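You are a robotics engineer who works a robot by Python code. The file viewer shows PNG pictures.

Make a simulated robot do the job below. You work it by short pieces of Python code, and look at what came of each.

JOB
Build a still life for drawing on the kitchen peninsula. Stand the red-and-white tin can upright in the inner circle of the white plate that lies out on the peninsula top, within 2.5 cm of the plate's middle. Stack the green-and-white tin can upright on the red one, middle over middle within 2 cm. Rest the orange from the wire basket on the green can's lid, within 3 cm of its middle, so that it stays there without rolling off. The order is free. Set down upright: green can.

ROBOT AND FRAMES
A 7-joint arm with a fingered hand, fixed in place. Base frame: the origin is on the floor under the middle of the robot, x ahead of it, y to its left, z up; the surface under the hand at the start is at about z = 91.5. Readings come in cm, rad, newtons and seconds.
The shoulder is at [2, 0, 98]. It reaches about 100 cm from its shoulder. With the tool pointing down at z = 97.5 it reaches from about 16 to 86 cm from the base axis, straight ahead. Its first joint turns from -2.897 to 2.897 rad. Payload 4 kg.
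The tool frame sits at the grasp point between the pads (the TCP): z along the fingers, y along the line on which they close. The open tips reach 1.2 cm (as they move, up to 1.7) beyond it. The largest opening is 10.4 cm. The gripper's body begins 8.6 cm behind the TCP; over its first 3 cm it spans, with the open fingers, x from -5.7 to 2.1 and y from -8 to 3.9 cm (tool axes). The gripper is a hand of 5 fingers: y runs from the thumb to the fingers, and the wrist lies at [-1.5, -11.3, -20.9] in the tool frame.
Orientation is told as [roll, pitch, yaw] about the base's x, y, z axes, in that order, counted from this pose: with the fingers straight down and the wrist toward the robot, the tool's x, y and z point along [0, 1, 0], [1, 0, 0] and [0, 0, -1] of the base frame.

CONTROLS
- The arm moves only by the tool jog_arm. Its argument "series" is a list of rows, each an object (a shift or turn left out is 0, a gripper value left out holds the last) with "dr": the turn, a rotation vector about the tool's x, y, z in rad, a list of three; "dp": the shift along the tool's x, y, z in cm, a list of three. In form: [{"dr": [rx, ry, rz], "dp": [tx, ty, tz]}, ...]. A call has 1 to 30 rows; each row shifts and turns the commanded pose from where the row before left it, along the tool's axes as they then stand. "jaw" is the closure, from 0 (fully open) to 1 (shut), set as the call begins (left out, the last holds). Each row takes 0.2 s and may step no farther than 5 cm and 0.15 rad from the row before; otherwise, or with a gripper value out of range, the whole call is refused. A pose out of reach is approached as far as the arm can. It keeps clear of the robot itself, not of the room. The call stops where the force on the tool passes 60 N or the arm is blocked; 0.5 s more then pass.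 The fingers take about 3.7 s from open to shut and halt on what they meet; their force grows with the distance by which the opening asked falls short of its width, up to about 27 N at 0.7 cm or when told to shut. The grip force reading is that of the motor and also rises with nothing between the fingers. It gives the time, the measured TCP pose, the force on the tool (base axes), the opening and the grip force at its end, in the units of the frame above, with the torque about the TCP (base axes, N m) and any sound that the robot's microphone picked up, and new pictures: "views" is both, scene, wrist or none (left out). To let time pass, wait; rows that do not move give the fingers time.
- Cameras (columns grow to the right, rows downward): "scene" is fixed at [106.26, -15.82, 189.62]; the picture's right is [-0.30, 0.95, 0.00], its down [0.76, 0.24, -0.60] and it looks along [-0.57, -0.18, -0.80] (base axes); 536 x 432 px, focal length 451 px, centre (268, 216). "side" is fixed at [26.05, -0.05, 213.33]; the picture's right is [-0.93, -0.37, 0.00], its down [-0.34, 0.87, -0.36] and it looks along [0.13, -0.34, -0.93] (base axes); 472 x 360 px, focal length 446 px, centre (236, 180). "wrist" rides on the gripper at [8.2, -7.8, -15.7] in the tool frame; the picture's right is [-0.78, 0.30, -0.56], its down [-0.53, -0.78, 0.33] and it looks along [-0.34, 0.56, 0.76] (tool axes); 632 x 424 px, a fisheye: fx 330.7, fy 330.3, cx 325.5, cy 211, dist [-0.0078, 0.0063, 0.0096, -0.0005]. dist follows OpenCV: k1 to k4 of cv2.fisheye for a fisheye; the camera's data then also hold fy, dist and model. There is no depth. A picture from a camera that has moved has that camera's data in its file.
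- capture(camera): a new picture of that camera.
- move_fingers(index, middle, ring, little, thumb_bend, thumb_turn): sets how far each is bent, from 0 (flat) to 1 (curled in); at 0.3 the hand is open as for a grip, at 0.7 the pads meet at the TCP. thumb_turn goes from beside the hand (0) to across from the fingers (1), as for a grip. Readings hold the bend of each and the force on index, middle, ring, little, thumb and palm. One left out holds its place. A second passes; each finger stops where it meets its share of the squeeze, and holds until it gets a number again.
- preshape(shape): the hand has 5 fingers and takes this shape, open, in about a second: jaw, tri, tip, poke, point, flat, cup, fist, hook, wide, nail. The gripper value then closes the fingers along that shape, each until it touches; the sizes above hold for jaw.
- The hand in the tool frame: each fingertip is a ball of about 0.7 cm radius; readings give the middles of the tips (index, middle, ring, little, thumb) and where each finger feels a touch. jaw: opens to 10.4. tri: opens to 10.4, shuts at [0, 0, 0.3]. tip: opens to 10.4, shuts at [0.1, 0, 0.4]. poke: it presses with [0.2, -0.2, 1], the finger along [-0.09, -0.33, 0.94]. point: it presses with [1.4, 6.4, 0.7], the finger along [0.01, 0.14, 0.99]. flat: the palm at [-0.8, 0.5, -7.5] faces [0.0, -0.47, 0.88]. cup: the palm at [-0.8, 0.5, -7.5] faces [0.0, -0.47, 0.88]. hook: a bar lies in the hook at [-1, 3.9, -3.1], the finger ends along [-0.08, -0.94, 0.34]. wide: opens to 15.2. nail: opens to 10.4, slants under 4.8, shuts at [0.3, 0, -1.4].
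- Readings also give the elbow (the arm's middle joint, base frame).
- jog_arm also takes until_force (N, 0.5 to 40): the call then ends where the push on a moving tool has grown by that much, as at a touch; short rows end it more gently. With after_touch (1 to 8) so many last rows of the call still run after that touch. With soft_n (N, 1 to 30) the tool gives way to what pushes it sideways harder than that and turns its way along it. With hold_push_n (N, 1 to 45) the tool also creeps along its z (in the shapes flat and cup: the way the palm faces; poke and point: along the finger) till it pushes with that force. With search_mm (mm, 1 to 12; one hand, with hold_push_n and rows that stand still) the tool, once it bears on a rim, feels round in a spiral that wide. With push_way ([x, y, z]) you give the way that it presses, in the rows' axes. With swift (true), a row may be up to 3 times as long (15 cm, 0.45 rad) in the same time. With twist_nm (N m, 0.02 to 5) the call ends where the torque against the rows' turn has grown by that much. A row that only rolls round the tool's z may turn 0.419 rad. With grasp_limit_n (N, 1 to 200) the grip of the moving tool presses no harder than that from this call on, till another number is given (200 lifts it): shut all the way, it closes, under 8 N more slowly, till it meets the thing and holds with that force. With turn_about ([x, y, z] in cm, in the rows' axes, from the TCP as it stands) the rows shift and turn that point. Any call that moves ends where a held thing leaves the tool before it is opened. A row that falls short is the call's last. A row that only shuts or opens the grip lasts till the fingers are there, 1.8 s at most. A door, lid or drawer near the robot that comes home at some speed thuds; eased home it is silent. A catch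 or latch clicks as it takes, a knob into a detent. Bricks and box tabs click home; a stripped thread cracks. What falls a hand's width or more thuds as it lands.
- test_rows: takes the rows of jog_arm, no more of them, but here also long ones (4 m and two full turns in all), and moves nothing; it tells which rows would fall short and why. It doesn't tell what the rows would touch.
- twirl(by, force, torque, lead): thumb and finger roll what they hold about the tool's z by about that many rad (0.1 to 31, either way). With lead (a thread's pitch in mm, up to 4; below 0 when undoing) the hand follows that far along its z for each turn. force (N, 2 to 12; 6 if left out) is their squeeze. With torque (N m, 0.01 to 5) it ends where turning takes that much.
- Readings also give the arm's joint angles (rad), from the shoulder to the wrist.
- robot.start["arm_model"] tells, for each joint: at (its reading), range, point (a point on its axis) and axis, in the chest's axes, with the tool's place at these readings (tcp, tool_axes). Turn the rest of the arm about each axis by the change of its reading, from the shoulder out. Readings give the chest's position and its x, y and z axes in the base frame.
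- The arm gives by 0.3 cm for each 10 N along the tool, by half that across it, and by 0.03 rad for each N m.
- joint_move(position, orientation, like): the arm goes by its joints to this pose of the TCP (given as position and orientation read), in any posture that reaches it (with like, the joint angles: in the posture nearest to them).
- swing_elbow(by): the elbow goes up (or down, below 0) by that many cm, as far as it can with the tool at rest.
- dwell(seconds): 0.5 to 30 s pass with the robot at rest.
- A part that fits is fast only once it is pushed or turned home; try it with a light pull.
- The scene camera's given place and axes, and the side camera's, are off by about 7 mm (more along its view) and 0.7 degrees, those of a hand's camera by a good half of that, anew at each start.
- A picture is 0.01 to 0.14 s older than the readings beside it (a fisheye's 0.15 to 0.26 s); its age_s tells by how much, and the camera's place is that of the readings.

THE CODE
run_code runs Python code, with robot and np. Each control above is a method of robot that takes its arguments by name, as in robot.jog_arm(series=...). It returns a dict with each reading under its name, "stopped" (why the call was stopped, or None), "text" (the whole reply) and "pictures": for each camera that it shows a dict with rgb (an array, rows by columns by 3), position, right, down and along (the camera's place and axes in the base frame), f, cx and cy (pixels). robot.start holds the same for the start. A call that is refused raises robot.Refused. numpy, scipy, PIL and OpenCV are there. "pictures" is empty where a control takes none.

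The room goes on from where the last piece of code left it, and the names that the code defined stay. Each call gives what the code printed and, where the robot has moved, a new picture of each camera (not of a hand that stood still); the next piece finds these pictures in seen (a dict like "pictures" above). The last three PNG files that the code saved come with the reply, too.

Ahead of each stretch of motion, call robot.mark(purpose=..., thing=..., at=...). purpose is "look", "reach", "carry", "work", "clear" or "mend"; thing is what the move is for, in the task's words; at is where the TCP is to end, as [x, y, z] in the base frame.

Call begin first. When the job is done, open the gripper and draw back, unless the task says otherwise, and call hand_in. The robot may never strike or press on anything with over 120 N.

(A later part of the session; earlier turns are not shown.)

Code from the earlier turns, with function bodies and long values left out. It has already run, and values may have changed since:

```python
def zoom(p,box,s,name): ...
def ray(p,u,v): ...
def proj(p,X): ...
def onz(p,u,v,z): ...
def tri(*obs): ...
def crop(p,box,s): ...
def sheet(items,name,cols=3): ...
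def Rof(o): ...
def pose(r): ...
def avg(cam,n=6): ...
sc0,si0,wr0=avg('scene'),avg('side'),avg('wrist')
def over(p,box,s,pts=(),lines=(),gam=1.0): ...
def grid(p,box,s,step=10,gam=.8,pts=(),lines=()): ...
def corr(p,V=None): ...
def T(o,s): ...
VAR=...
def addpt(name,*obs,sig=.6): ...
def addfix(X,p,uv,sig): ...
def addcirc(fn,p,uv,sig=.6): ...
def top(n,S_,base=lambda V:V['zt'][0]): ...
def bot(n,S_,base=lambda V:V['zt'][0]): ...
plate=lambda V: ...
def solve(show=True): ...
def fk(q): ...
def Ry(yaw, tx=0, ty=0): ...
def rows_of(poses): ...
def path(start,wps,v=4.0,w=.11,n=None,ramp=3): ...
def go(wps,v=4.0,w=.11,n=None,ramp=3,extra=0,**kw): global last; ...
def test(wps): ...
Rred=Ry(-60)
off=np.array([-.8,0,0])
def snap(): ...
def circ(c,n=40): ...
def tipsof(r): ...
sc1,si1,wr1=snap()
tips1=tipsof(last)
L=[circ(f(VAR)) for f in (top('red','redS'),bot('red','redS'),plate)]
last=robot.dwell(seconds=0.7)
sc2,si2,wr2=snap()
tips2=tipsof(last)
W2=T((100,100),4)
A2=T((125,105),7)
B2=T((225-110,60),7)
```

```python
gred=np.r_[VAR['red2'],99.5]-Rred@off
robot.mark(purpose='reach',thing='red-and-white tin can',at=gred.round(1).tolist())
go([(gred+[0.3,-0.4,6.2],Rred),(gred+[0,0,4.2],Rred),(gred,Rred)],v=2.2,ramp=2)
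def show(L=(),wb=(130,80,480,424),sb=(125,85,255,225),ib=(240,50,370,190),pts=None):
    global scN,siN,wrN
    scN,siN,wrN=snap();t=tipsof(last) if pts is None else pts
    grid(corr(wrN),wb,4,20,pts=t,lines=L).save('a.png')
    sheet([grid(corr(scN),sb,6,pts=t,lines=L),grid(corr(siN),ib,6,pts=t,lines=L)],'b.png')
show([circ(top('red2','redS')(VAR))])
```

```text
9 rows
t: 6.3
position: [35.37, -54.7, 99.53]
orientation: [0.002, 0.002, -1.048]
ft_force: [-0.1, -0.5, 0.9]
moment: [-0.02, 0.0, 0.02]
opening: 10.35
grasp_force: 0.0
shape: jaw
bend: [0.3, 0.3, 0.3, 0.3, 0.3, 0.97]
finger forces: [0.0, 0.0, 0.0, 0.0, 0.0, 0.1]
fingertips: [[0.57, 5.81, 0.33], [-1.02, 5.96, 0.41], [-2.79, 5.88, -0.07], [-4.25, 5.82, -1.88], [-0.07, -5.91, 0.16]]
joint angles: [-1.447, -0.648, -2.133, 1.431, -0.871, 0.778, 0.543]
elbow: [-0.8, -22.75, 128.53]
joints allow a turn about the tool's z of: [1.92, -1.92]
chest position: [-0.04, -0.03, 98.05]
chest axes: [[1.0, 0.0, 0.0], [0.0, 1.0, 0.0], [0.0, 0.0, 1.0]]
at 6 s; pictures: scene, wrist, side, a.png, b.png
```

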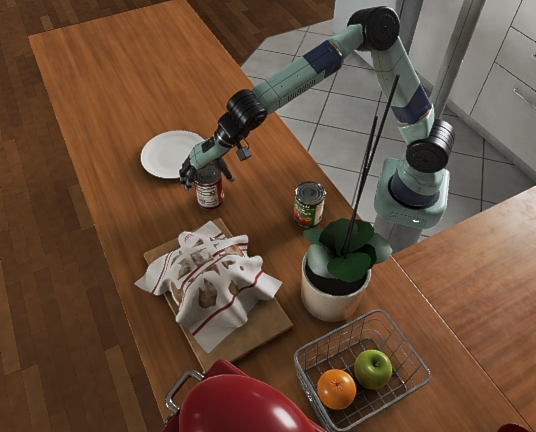

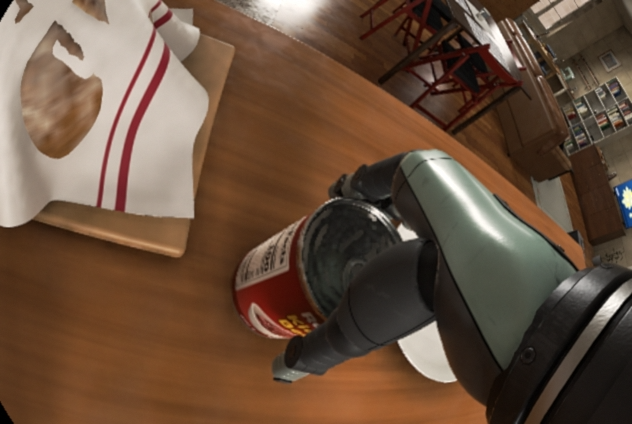

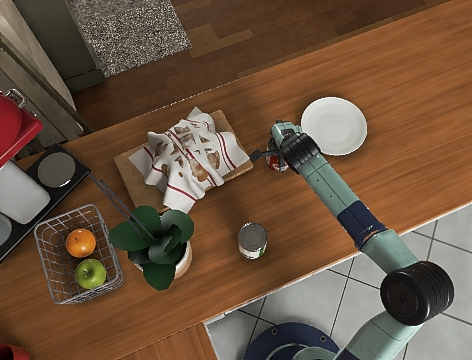

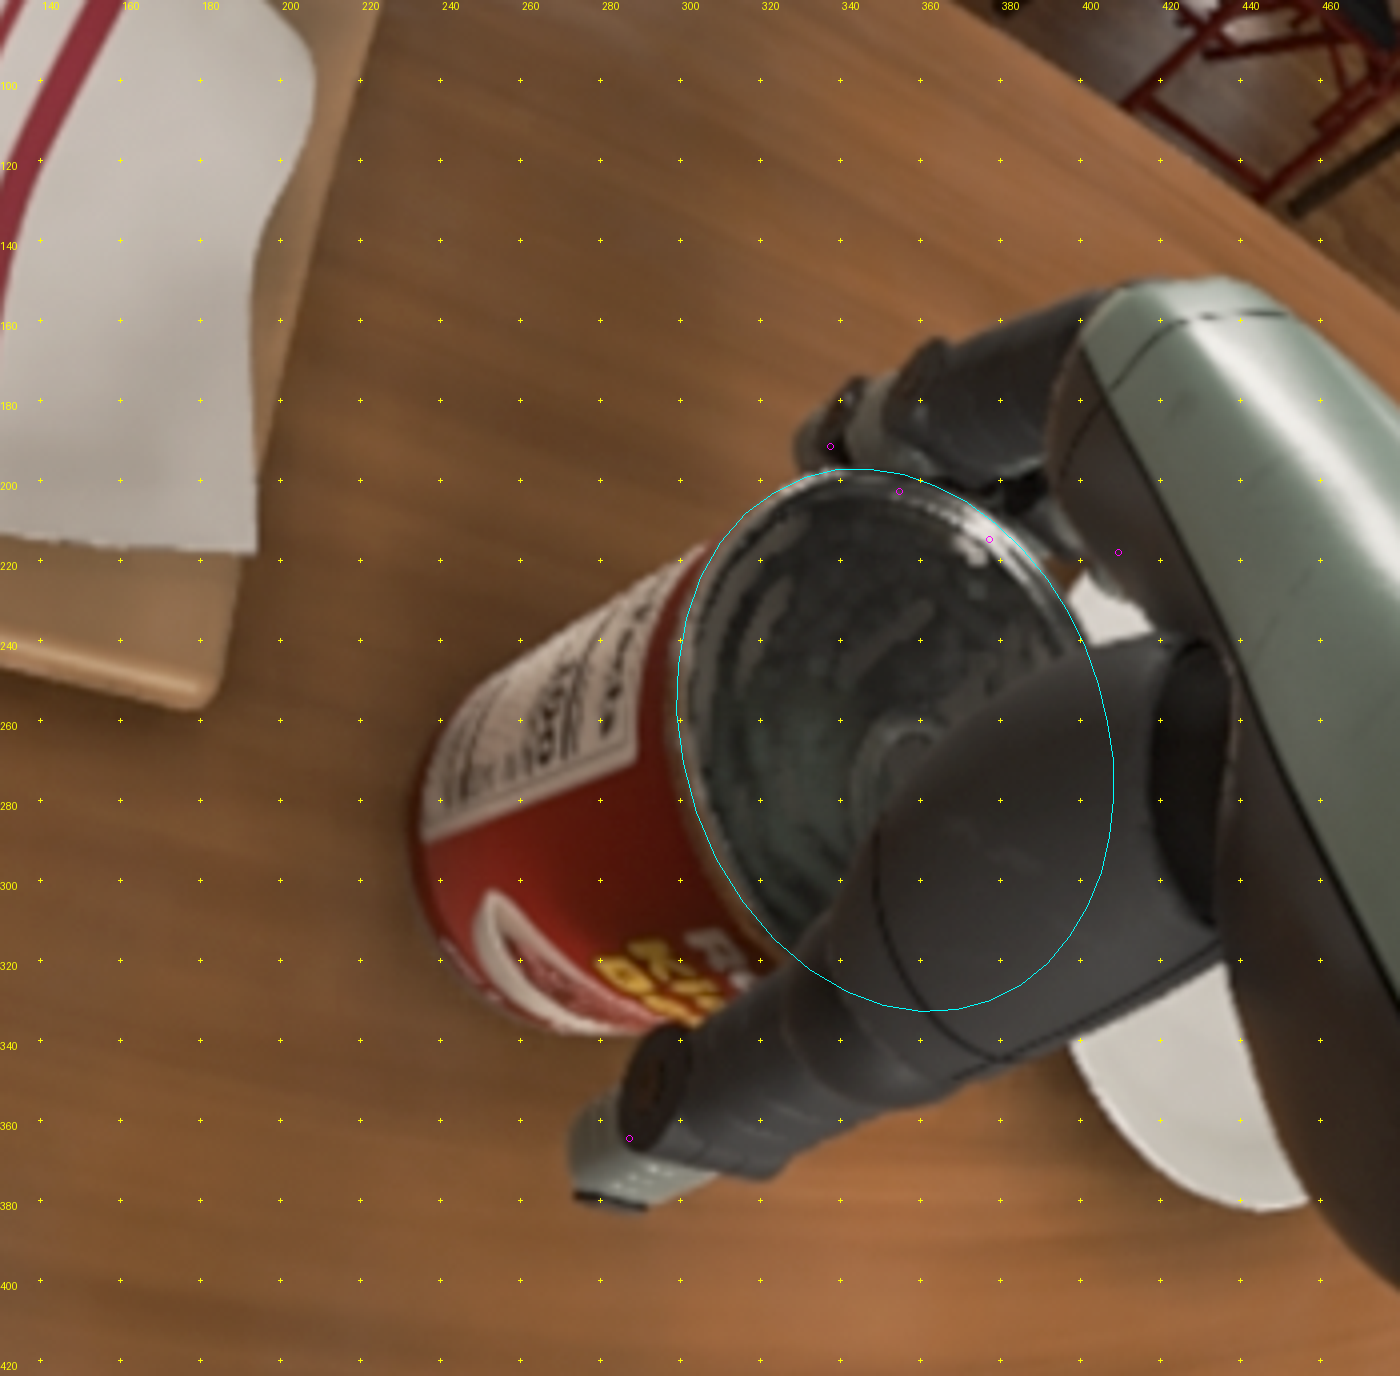

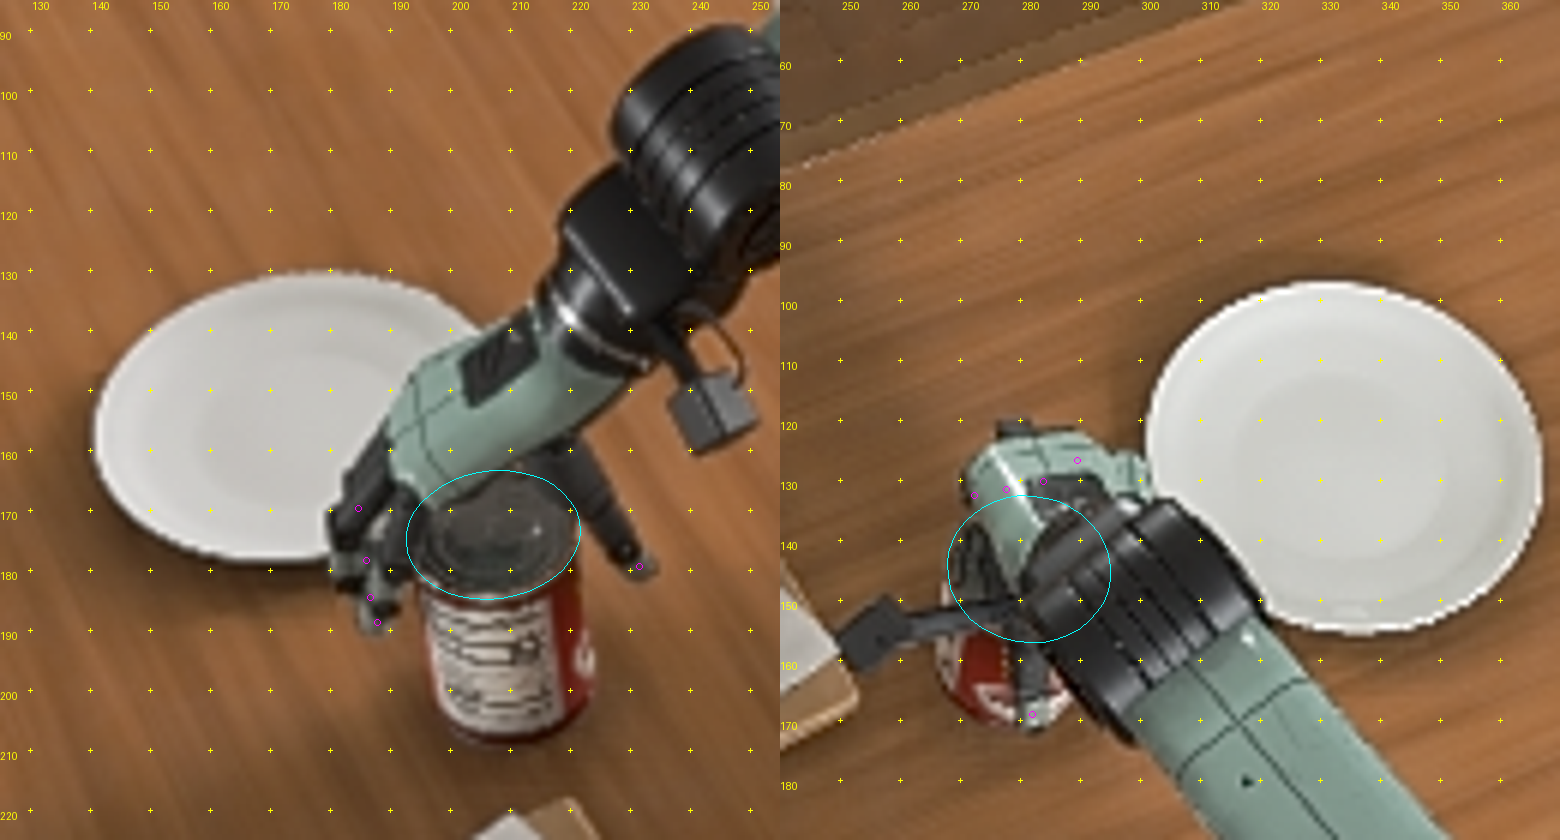

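```python
last=robot.jog_arm(series=[{}],jaw=1.0);print(last['text'])
show([circ(top('red2','redS')(VAR)),circ(bot('red2','redS')(VAR))])
```

```text
t: 8.4
position: [35.4, -54.7, 99.52]
orientation: [0.002, 0.002, -1.048]
ft_force: [0.9, 0.2, -0.1]
mean force: [0.18, 0.14, -0.11]
moment: [0.01, -0.03, 0.04]
opening: 6.11
grasp_force: 27.4
shape: jaw
bend: [0.44, 0.42, 0.46, 0.48, 0.52, 0.99]
finger forces: [12.9, 8.9, 3.4, 0.0, 25.1, 0.0]
fingertips: [[0.61, 4.14, 0.46], [-1.25, 4.44, 0.38], [-2.8, 3.89, -0.01], [-4.23, 3.8, -1.2], [0.2, -3.85, 0.34]]
touch: [[0.56, 3.69, 0.41], [-1.19, 3.88, 0.42], [-2.54, 3.46, -0.01], -, [-0.01, -3.39, 0.33]]
joint angles: [-1.447, -0.648, -2.133, 1.431, -0.871, 0.778, 0.543]
elbow: [-0.8, -22.75, 128.53]
joints allow a turn about the tool's z of: [1.92, -1.92]
chest position: [-0.04, -0.03, 98.05]
chest axes: [[1.0, 0.0, 0.0], [0.0, 1.0, 0.0], [0.0, 0.0, 1.0]]
at 8 s; pictures: scene, wrist, side, a.png, b.png
```

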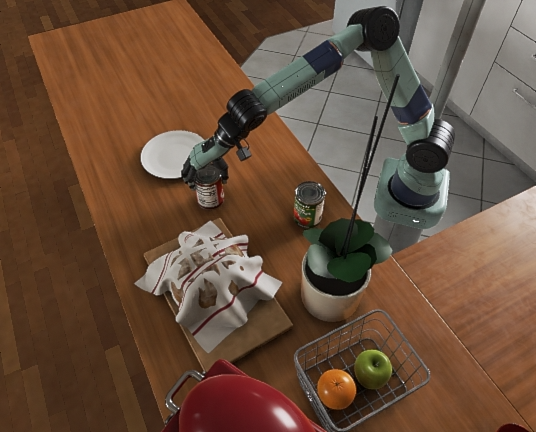

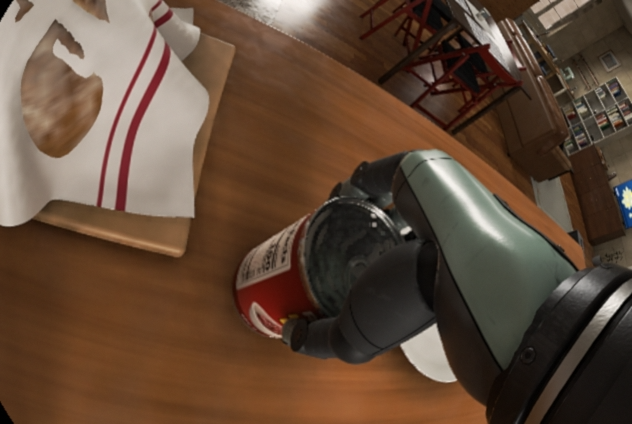

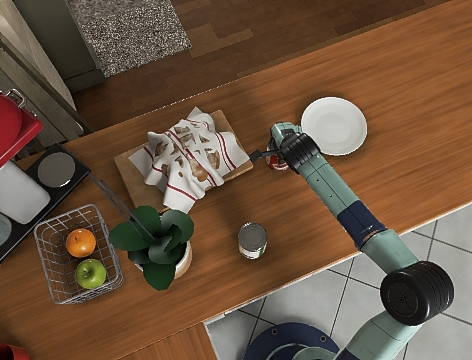

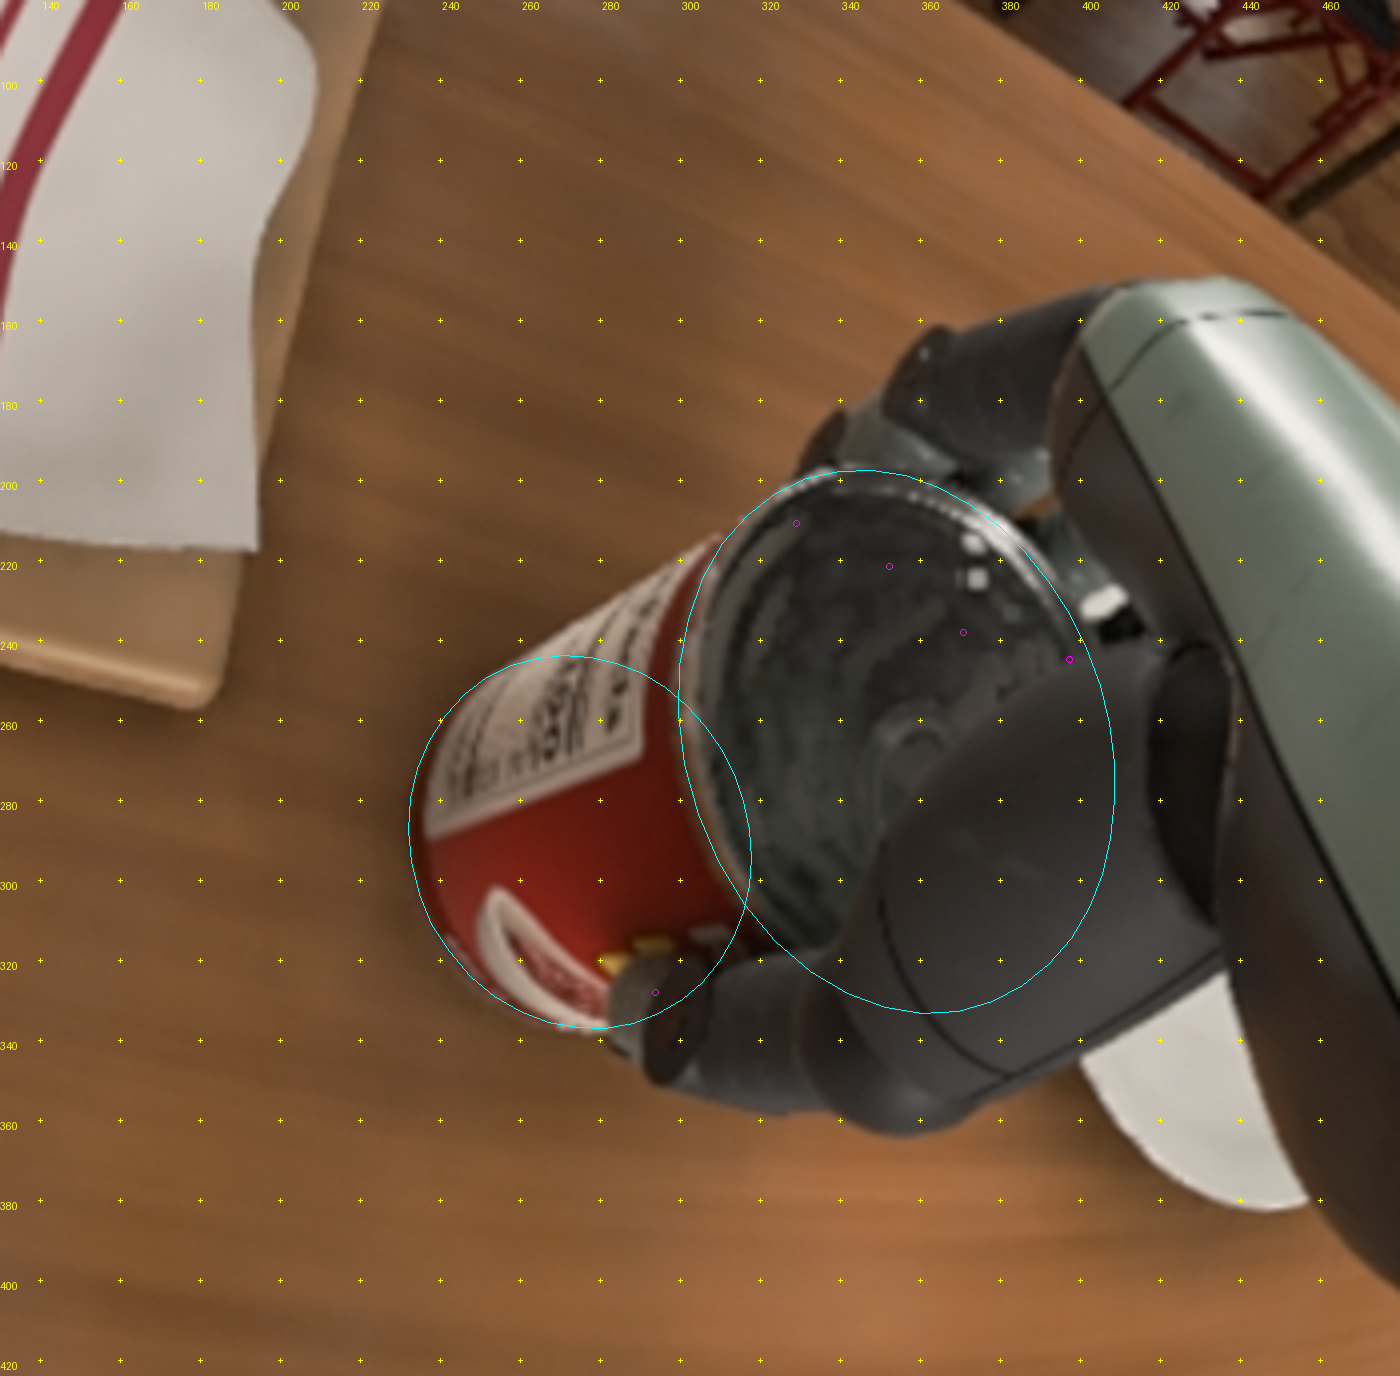

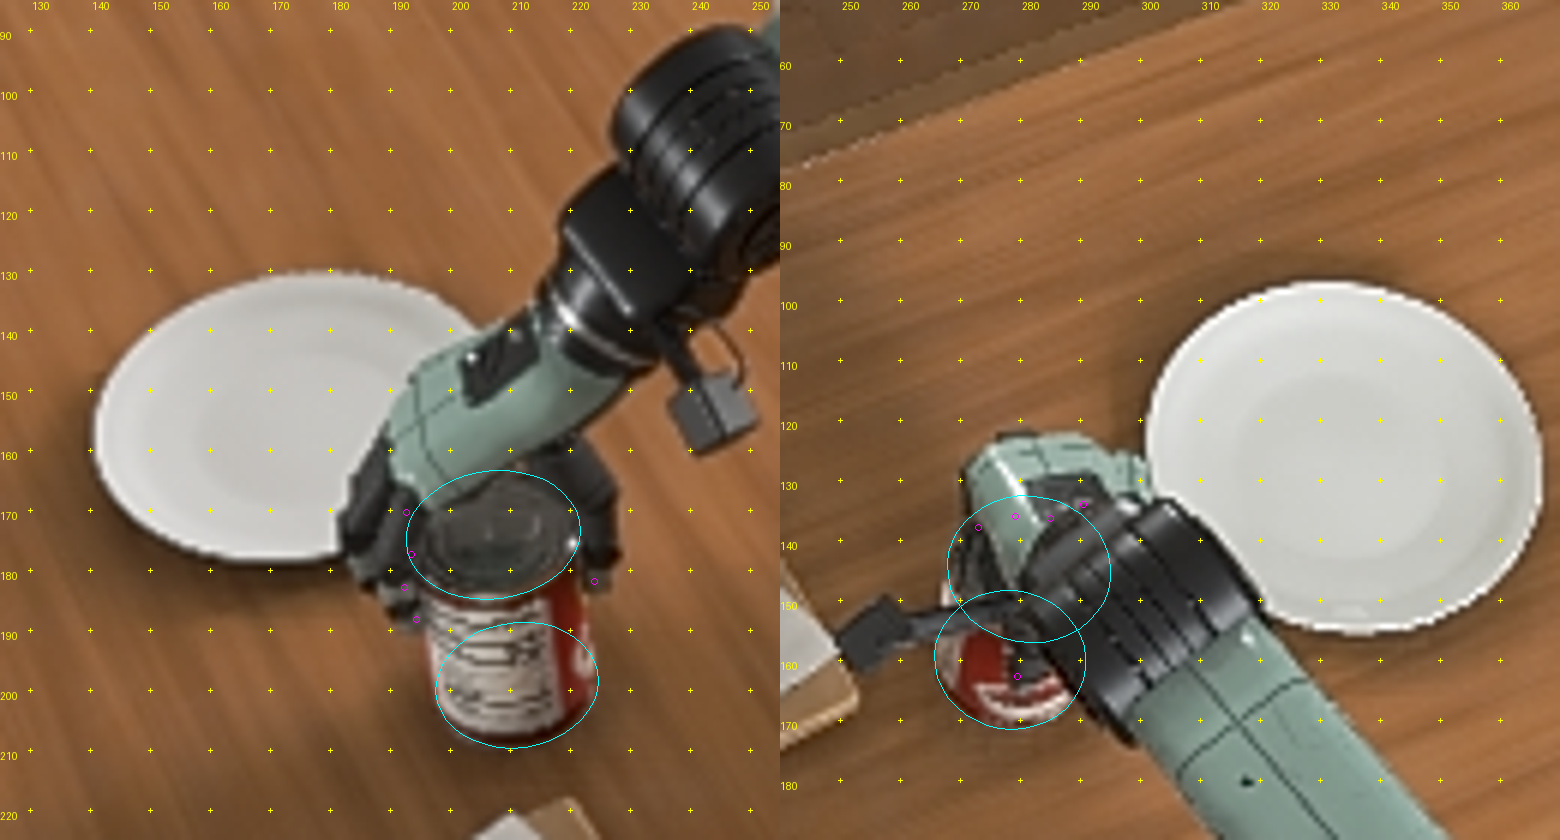

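```python
p,R=pose(last);offr=R.T@(np.r_[VAR['red2'],p[2]]-p);print(offr);offr=np.array([-.87,.23,0]);zg=p[2]
Rpl=Ry(-72);gpl=np.r_[VAR['plate'][:2],zg+.5]-Rpl@offr
robot.mark(purpose='carry',thing='red-and-white tin can',at=gpl.round(1).tolist())
go([(p+[-.2,-.3,3.5],Ry(-60)),(p*.7+gpl*.3+[0,0,5.5],Ry(-64)),(gpl+[.8,1.1,4.2],Ry(-71)),(gpl+[0,0,1.7],Rpl)],v=2.8)
def held(o,dzs=(-2.6,7.7),r=3.77):
    p,R=pose(last);th=np.linspace(0,2*np.pi,40)
    return [p+np.c_[o[0]+r*np.cos(th),o[1]+r*np.sin(th),np.full(40,dz)]@R.T for dz in dzs]
show(held(offr)+[circ(VAR['plate'])])
```

```text
[-0.83124453  0.2118549  -0.0020862 ]
12 rows
t: 11.3
position: [23.35, -71.24, 101.7]
orientation: [-0.007, -0.001, -1.26]
ft_force: [0.3, 0.1, -4.3]
moment: [0.03, -0.05, -0.01]
opening: 6.03
grasp_force: 26.6
shape: jaw
bend: [0.44, 0.42, 0.46, 0.48, 0.51, 0.99]
finger forces: [12.7, 8.3, 3.8, 0.0, 24.3, 0.0]
fingertips: [[0.61, 4.14, 0.46], [-1.25, 4.44, 0.38], [-2.8, 3.89, -0.01], [-4.19, 3.86, -1.26], [0.2, -3.85, 0.34]]
touch: [[0.5, 3.7, 0.35], [-1.11, 3.85, 0.41], [-2.56, 3.43, 0.06], -, [-0.08, -3.49, 0.25]]
joint angles: [-1.429, -0.88, -2.192, 0.941, -0.878, 0.963, 0.325]
elbow: [-2.01, -28.79, 122.41]
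joints allow a turn about the tool's z of: [1.396, -1.047]
chest position: [-0.04, -0.04, 98.05]
chest axes: [[1.0, 0.0, 0.0], [0.0, 1.0, 0.0001], [0.0, -0.0001, 1.0]]
at 11 s; pictures: scene, wrist, side, a.png, b.png
```

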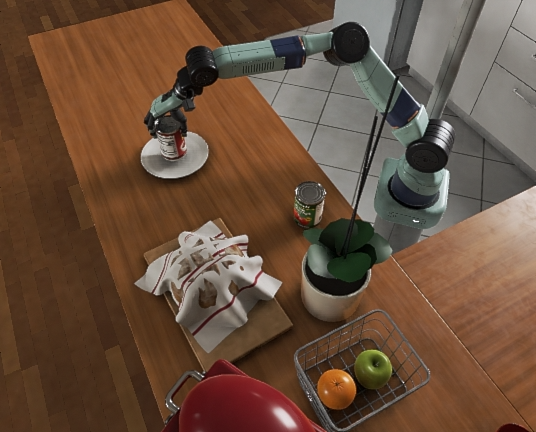

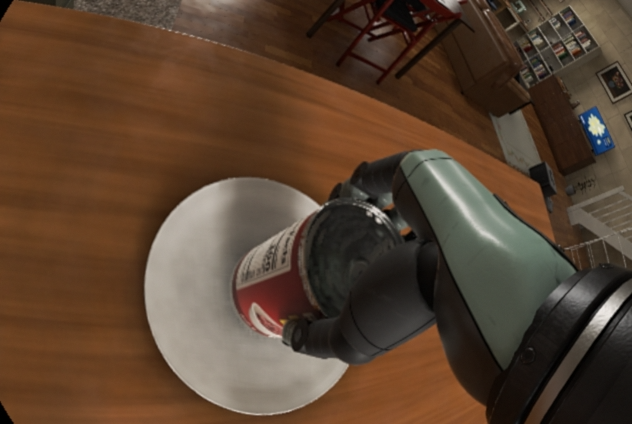

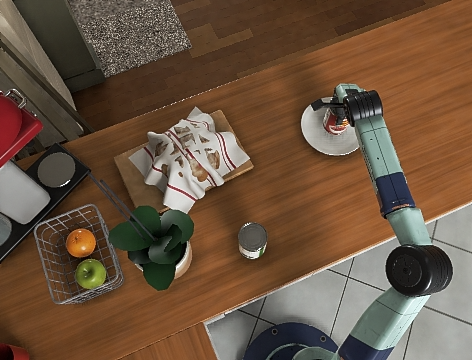

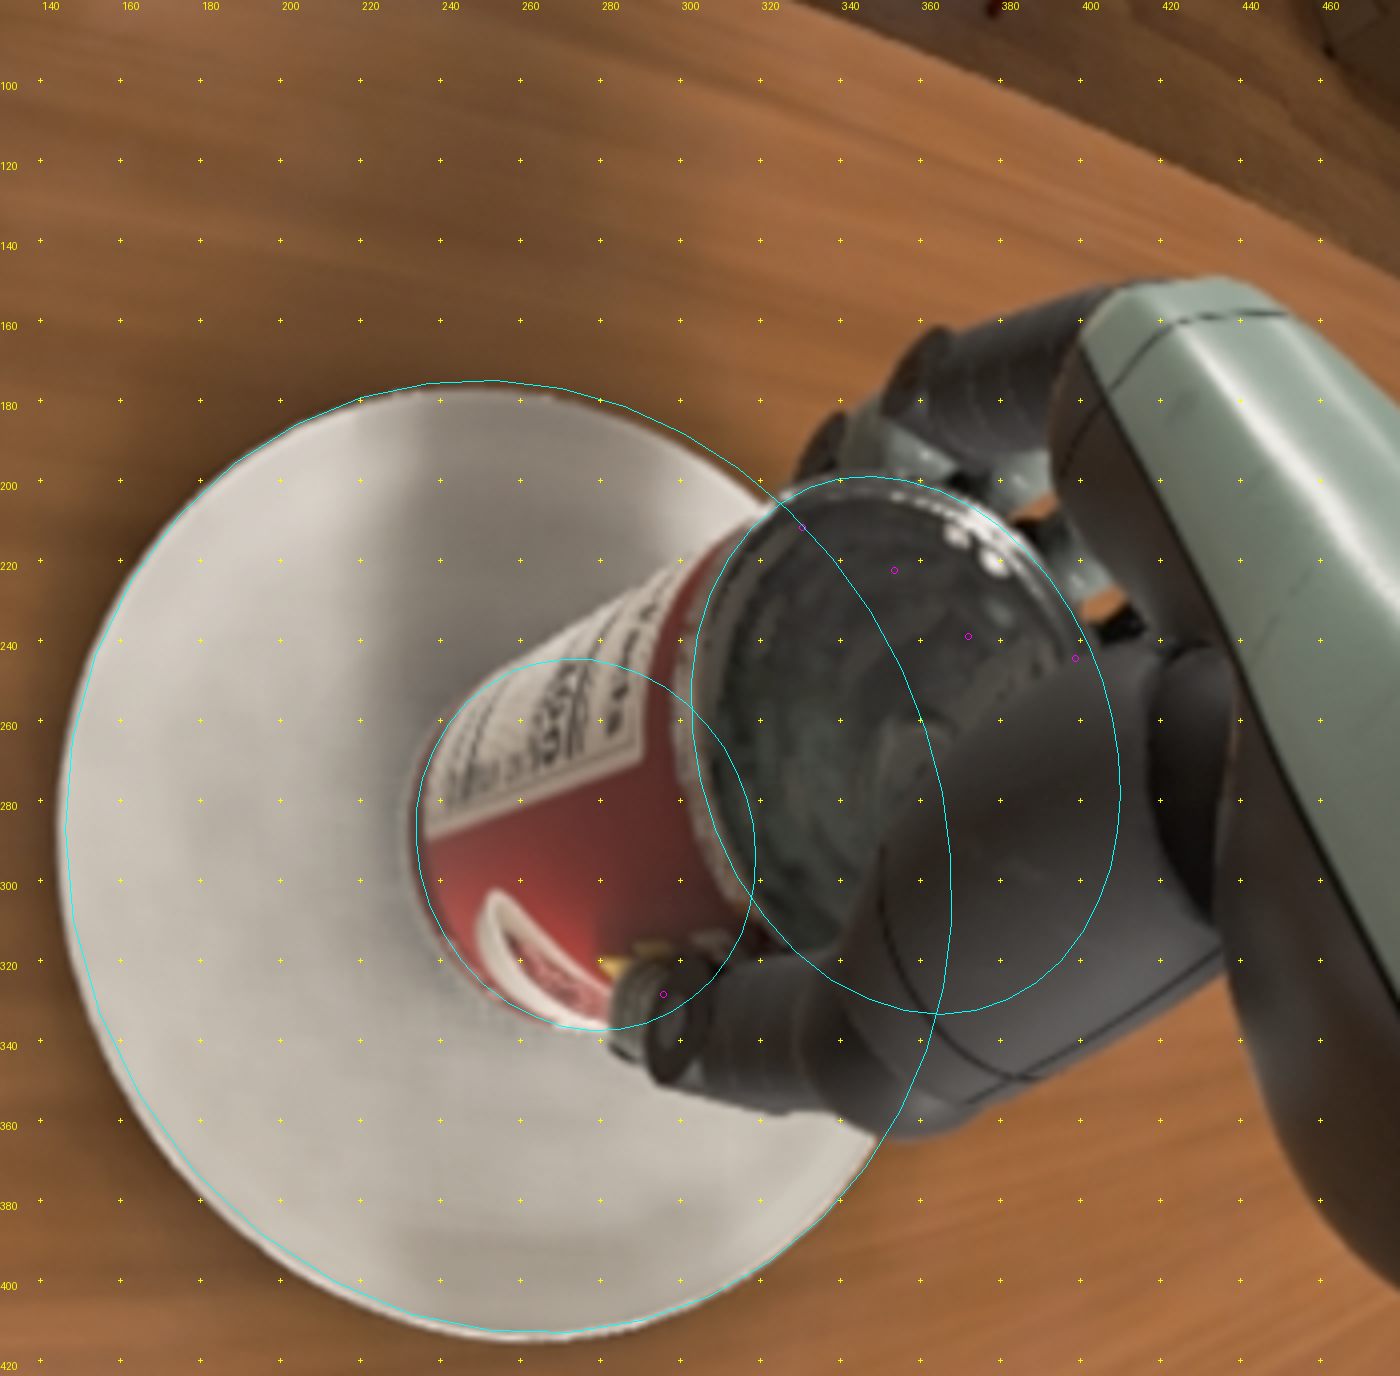

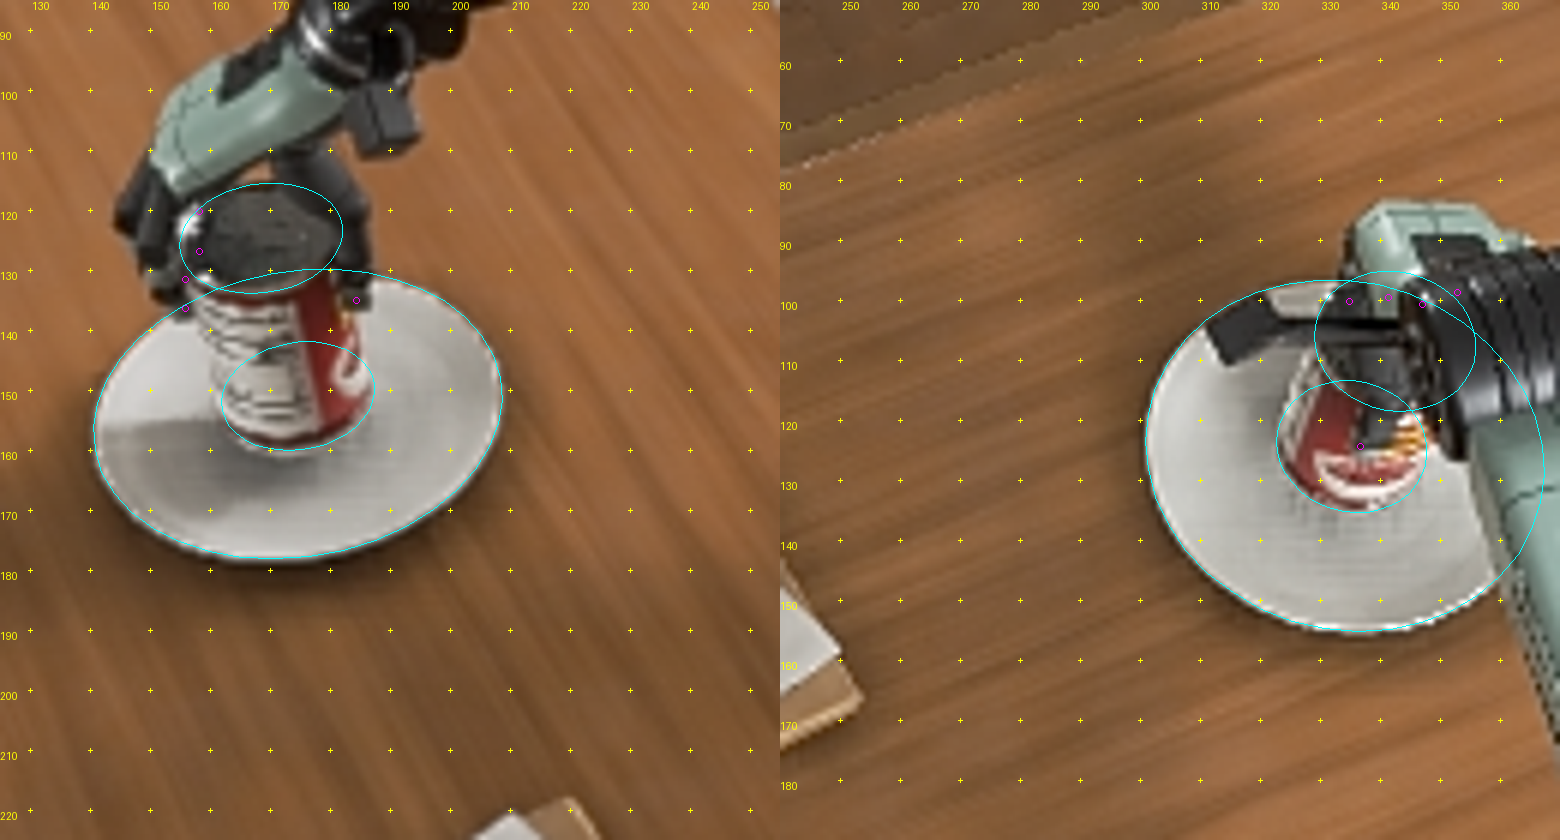

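```python
go([(gpl+[0,0,-.8],Rpl)],n=10,ramp=1,until_force=3.5)
```

```text
10 rows
t: 13.6
position: [23.68, -71.15, 100.16]
orientation: [0.003, 0.001, -1.26]
ft_force: [-0.8, 0.9, -2.0]
moment: [0.05, -0.03, -0.02]
opening: 5.99
grasp_force: 26.7
shape: jaw
bend: [0.44, 0.42, 0.45, 0.48, 0.52, 1.0]
finger forces: [12.8, 9.1, 5.0, 0.0, 25.3, 0.0]
fingertips: [[0.61, 4.14, 0.46], [-1.25, 4.44, 0.38], [-2.73, 3.98, 0.04], [-4.19, 3.86, -1.26], [-0.11, -3.87, 0.3]]
touch: [[0.51, 3.7, 0.43], [-1.22, 3.86, 0.41], [-2.52, 3.63, 0.0], -, [-0.34, -3.42, 0.28]]
joint angles: [-1.408, -0.906, -2.154, 0.974, -0.927, 0.944, 0.358]
elbow: [-2.65, -29.51, 121.38]
joints allow a turn about the tool's z of: [1.396, -1.047]
chest position: [-0.04, -0.04, 98.05]
chest axes: [[1.0, 0.0, 0.0], [0.0, 1.0, 0.0001], [0.0, -0.0001, 1.0]]
stopped in row 9: the force on the tool changed by as much as was asked; the commanded pose now lies on the row's line, as far along as the tool got
at 14 s; pictures: scene, wrist, side
```

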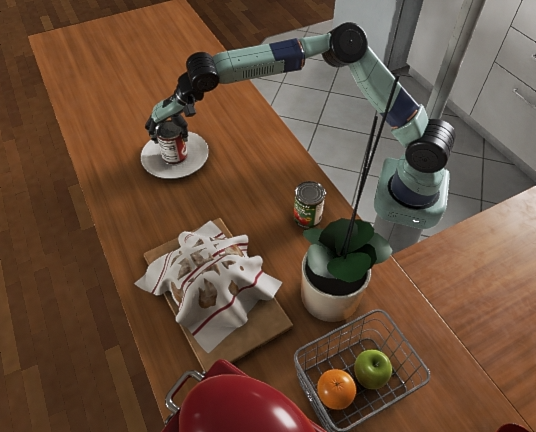

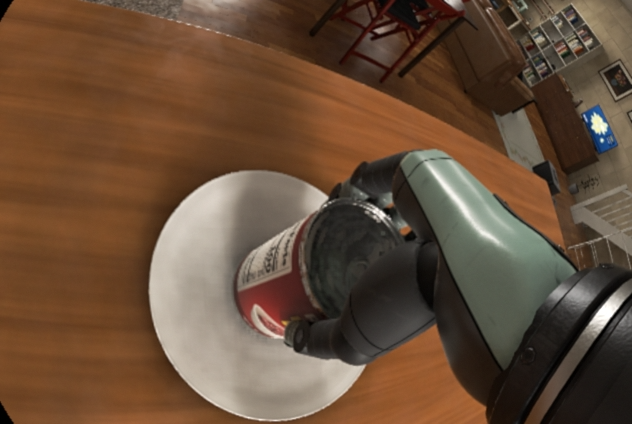

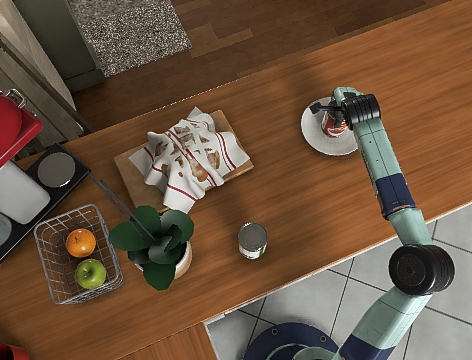

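```python
p,R=pose(last);zplace=p[2]
robot.mark(purpose='clear',thing='red-and-white tin can',at=(p+[0,0,7]).round(1).tolist())
last=robot.jog_arm(series=[{}],jaw=0.0);print(last['text'])
show(held(offr)+[circ(VAR['plate'])])
sc3,si3,wr3=scN,siN,wrN
sheet([grid(corr(sc3),(280,170,400,330),6,lines=[circ(top('green','greenS')(VAR))]),grid(corr(si3),(100,170,280,330),6,lines=[circ(top('green','greenS')(VAR))])],'c.png')
```

```text
t: 15.1
position: [23.67, -71.14, 100.1]
orientation: [0.001, -0.001, -1.26]
ft_force: [-0.2, -0.9, 0.6]
mean force: [-0.01, -0.35, -0.61]
moment: [0.0, 0.02, 0.0]
opening: 9.77
grasp_force: 0.0
shape: jaw
bend: [0.31, 0.3, 0.3, 0.32, 0.34, 0.97]
finger forces: [0.1, 0.0, 0.0, 0.1, 0.1, 0.0]
fingertips: [[0.61, 5.67, 0.28], [-1.14, 5.99, 0.37], [-2.81, 5.94, -0.01], [-4.28, 5.55, -1.93], [0.1, -5.95, 0.11]]
joint angles: [-1.41, -0.904, -2.155, 0.976, -0.929, 0.942, 0.361]
elbow: [-2.65, -29.51, 121.38]
joints allow a turn about the tool's z of: [1.396, -1.047]
chest position: [-0.04, -0.03, 98.05]
chest axes: [[1.0, 0.0, 0.0], [0.0, 1.0, 0.0], [0.0, 0.0, 1.0]]
at 16 s; pictures: scene, wrist, side, a.png, b.png
```

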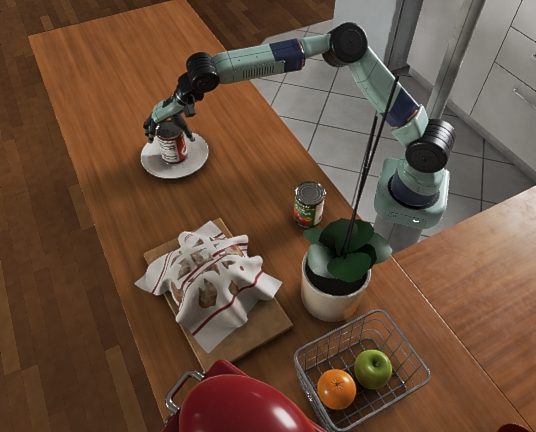

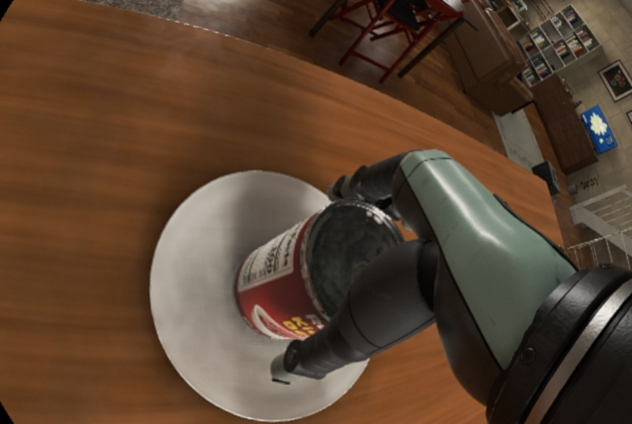

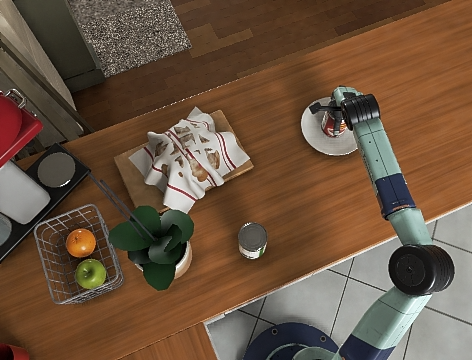

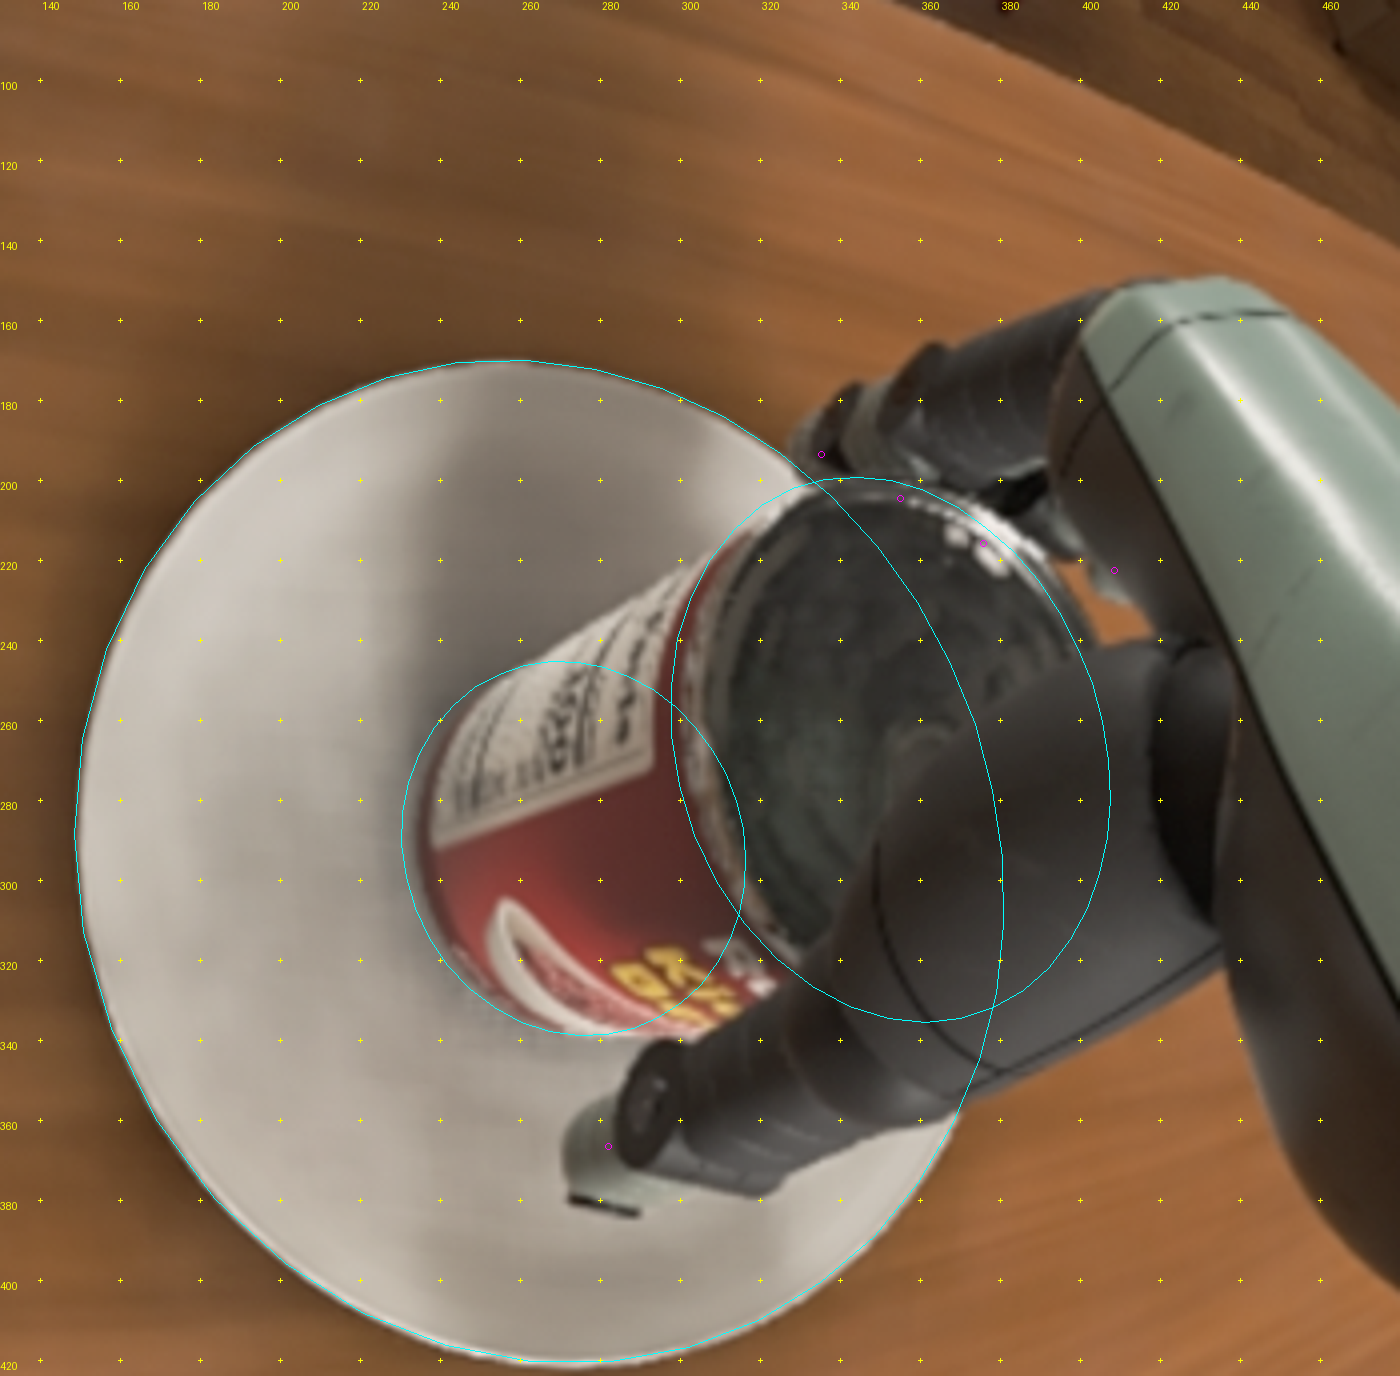

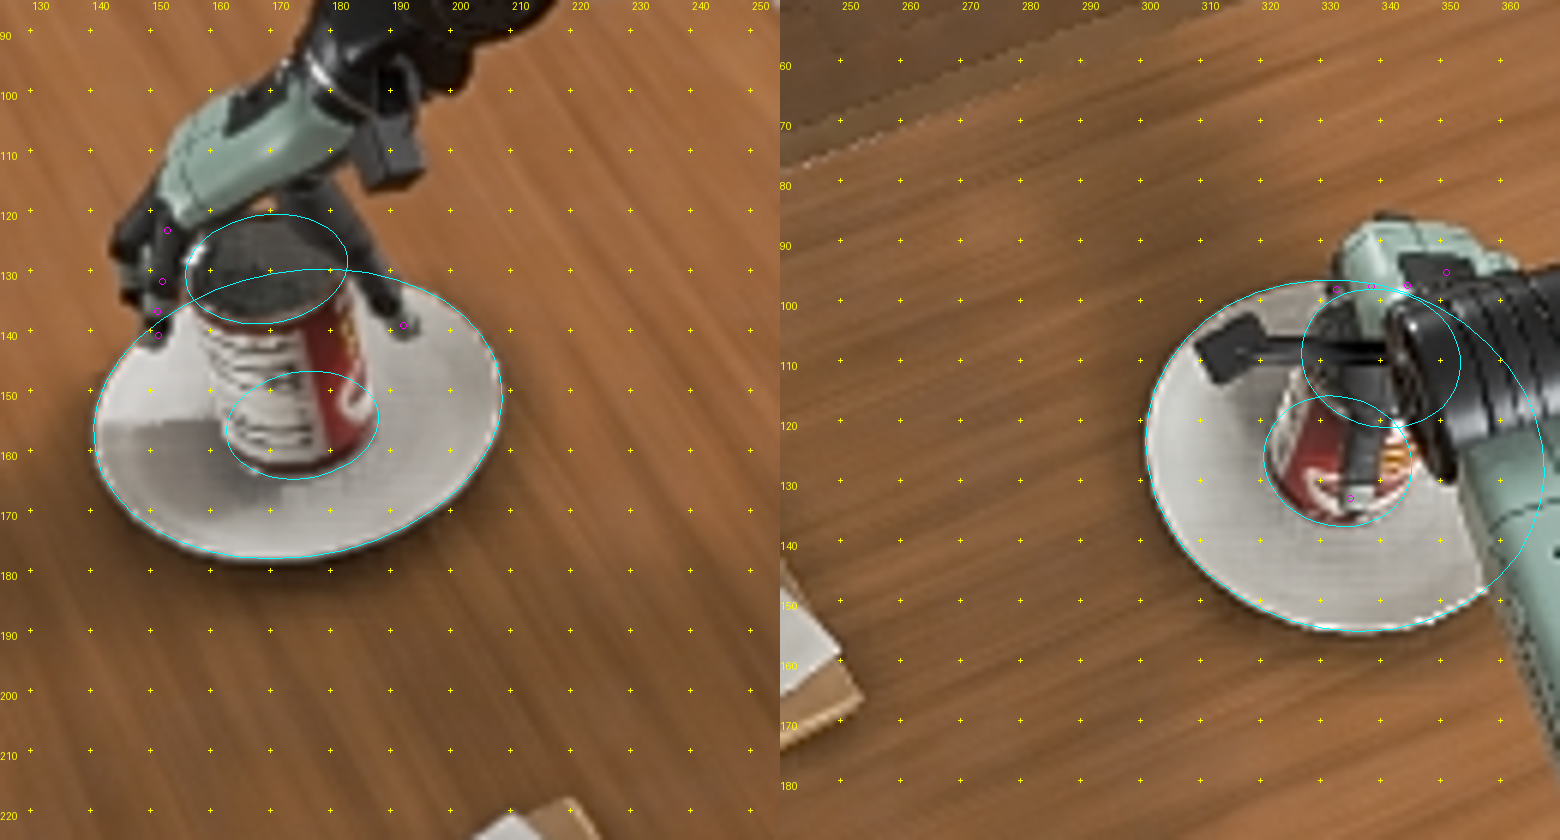

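```python
gl=[circ(top('green','greenS')(VAR))]
grid(corr(sc3),(270,170,445,432),6,lines=gl,gam=.6).save('a.png')
grid(corr(si3),(20,160,280,320),6,lines=gl,gam=.6).save('b.png')
grid(corr(wr0),(140,0,380,220),6,gam=.6).save('c.png')
```

```text
at 16 s; pictures: a.png, b.png, c.png
```

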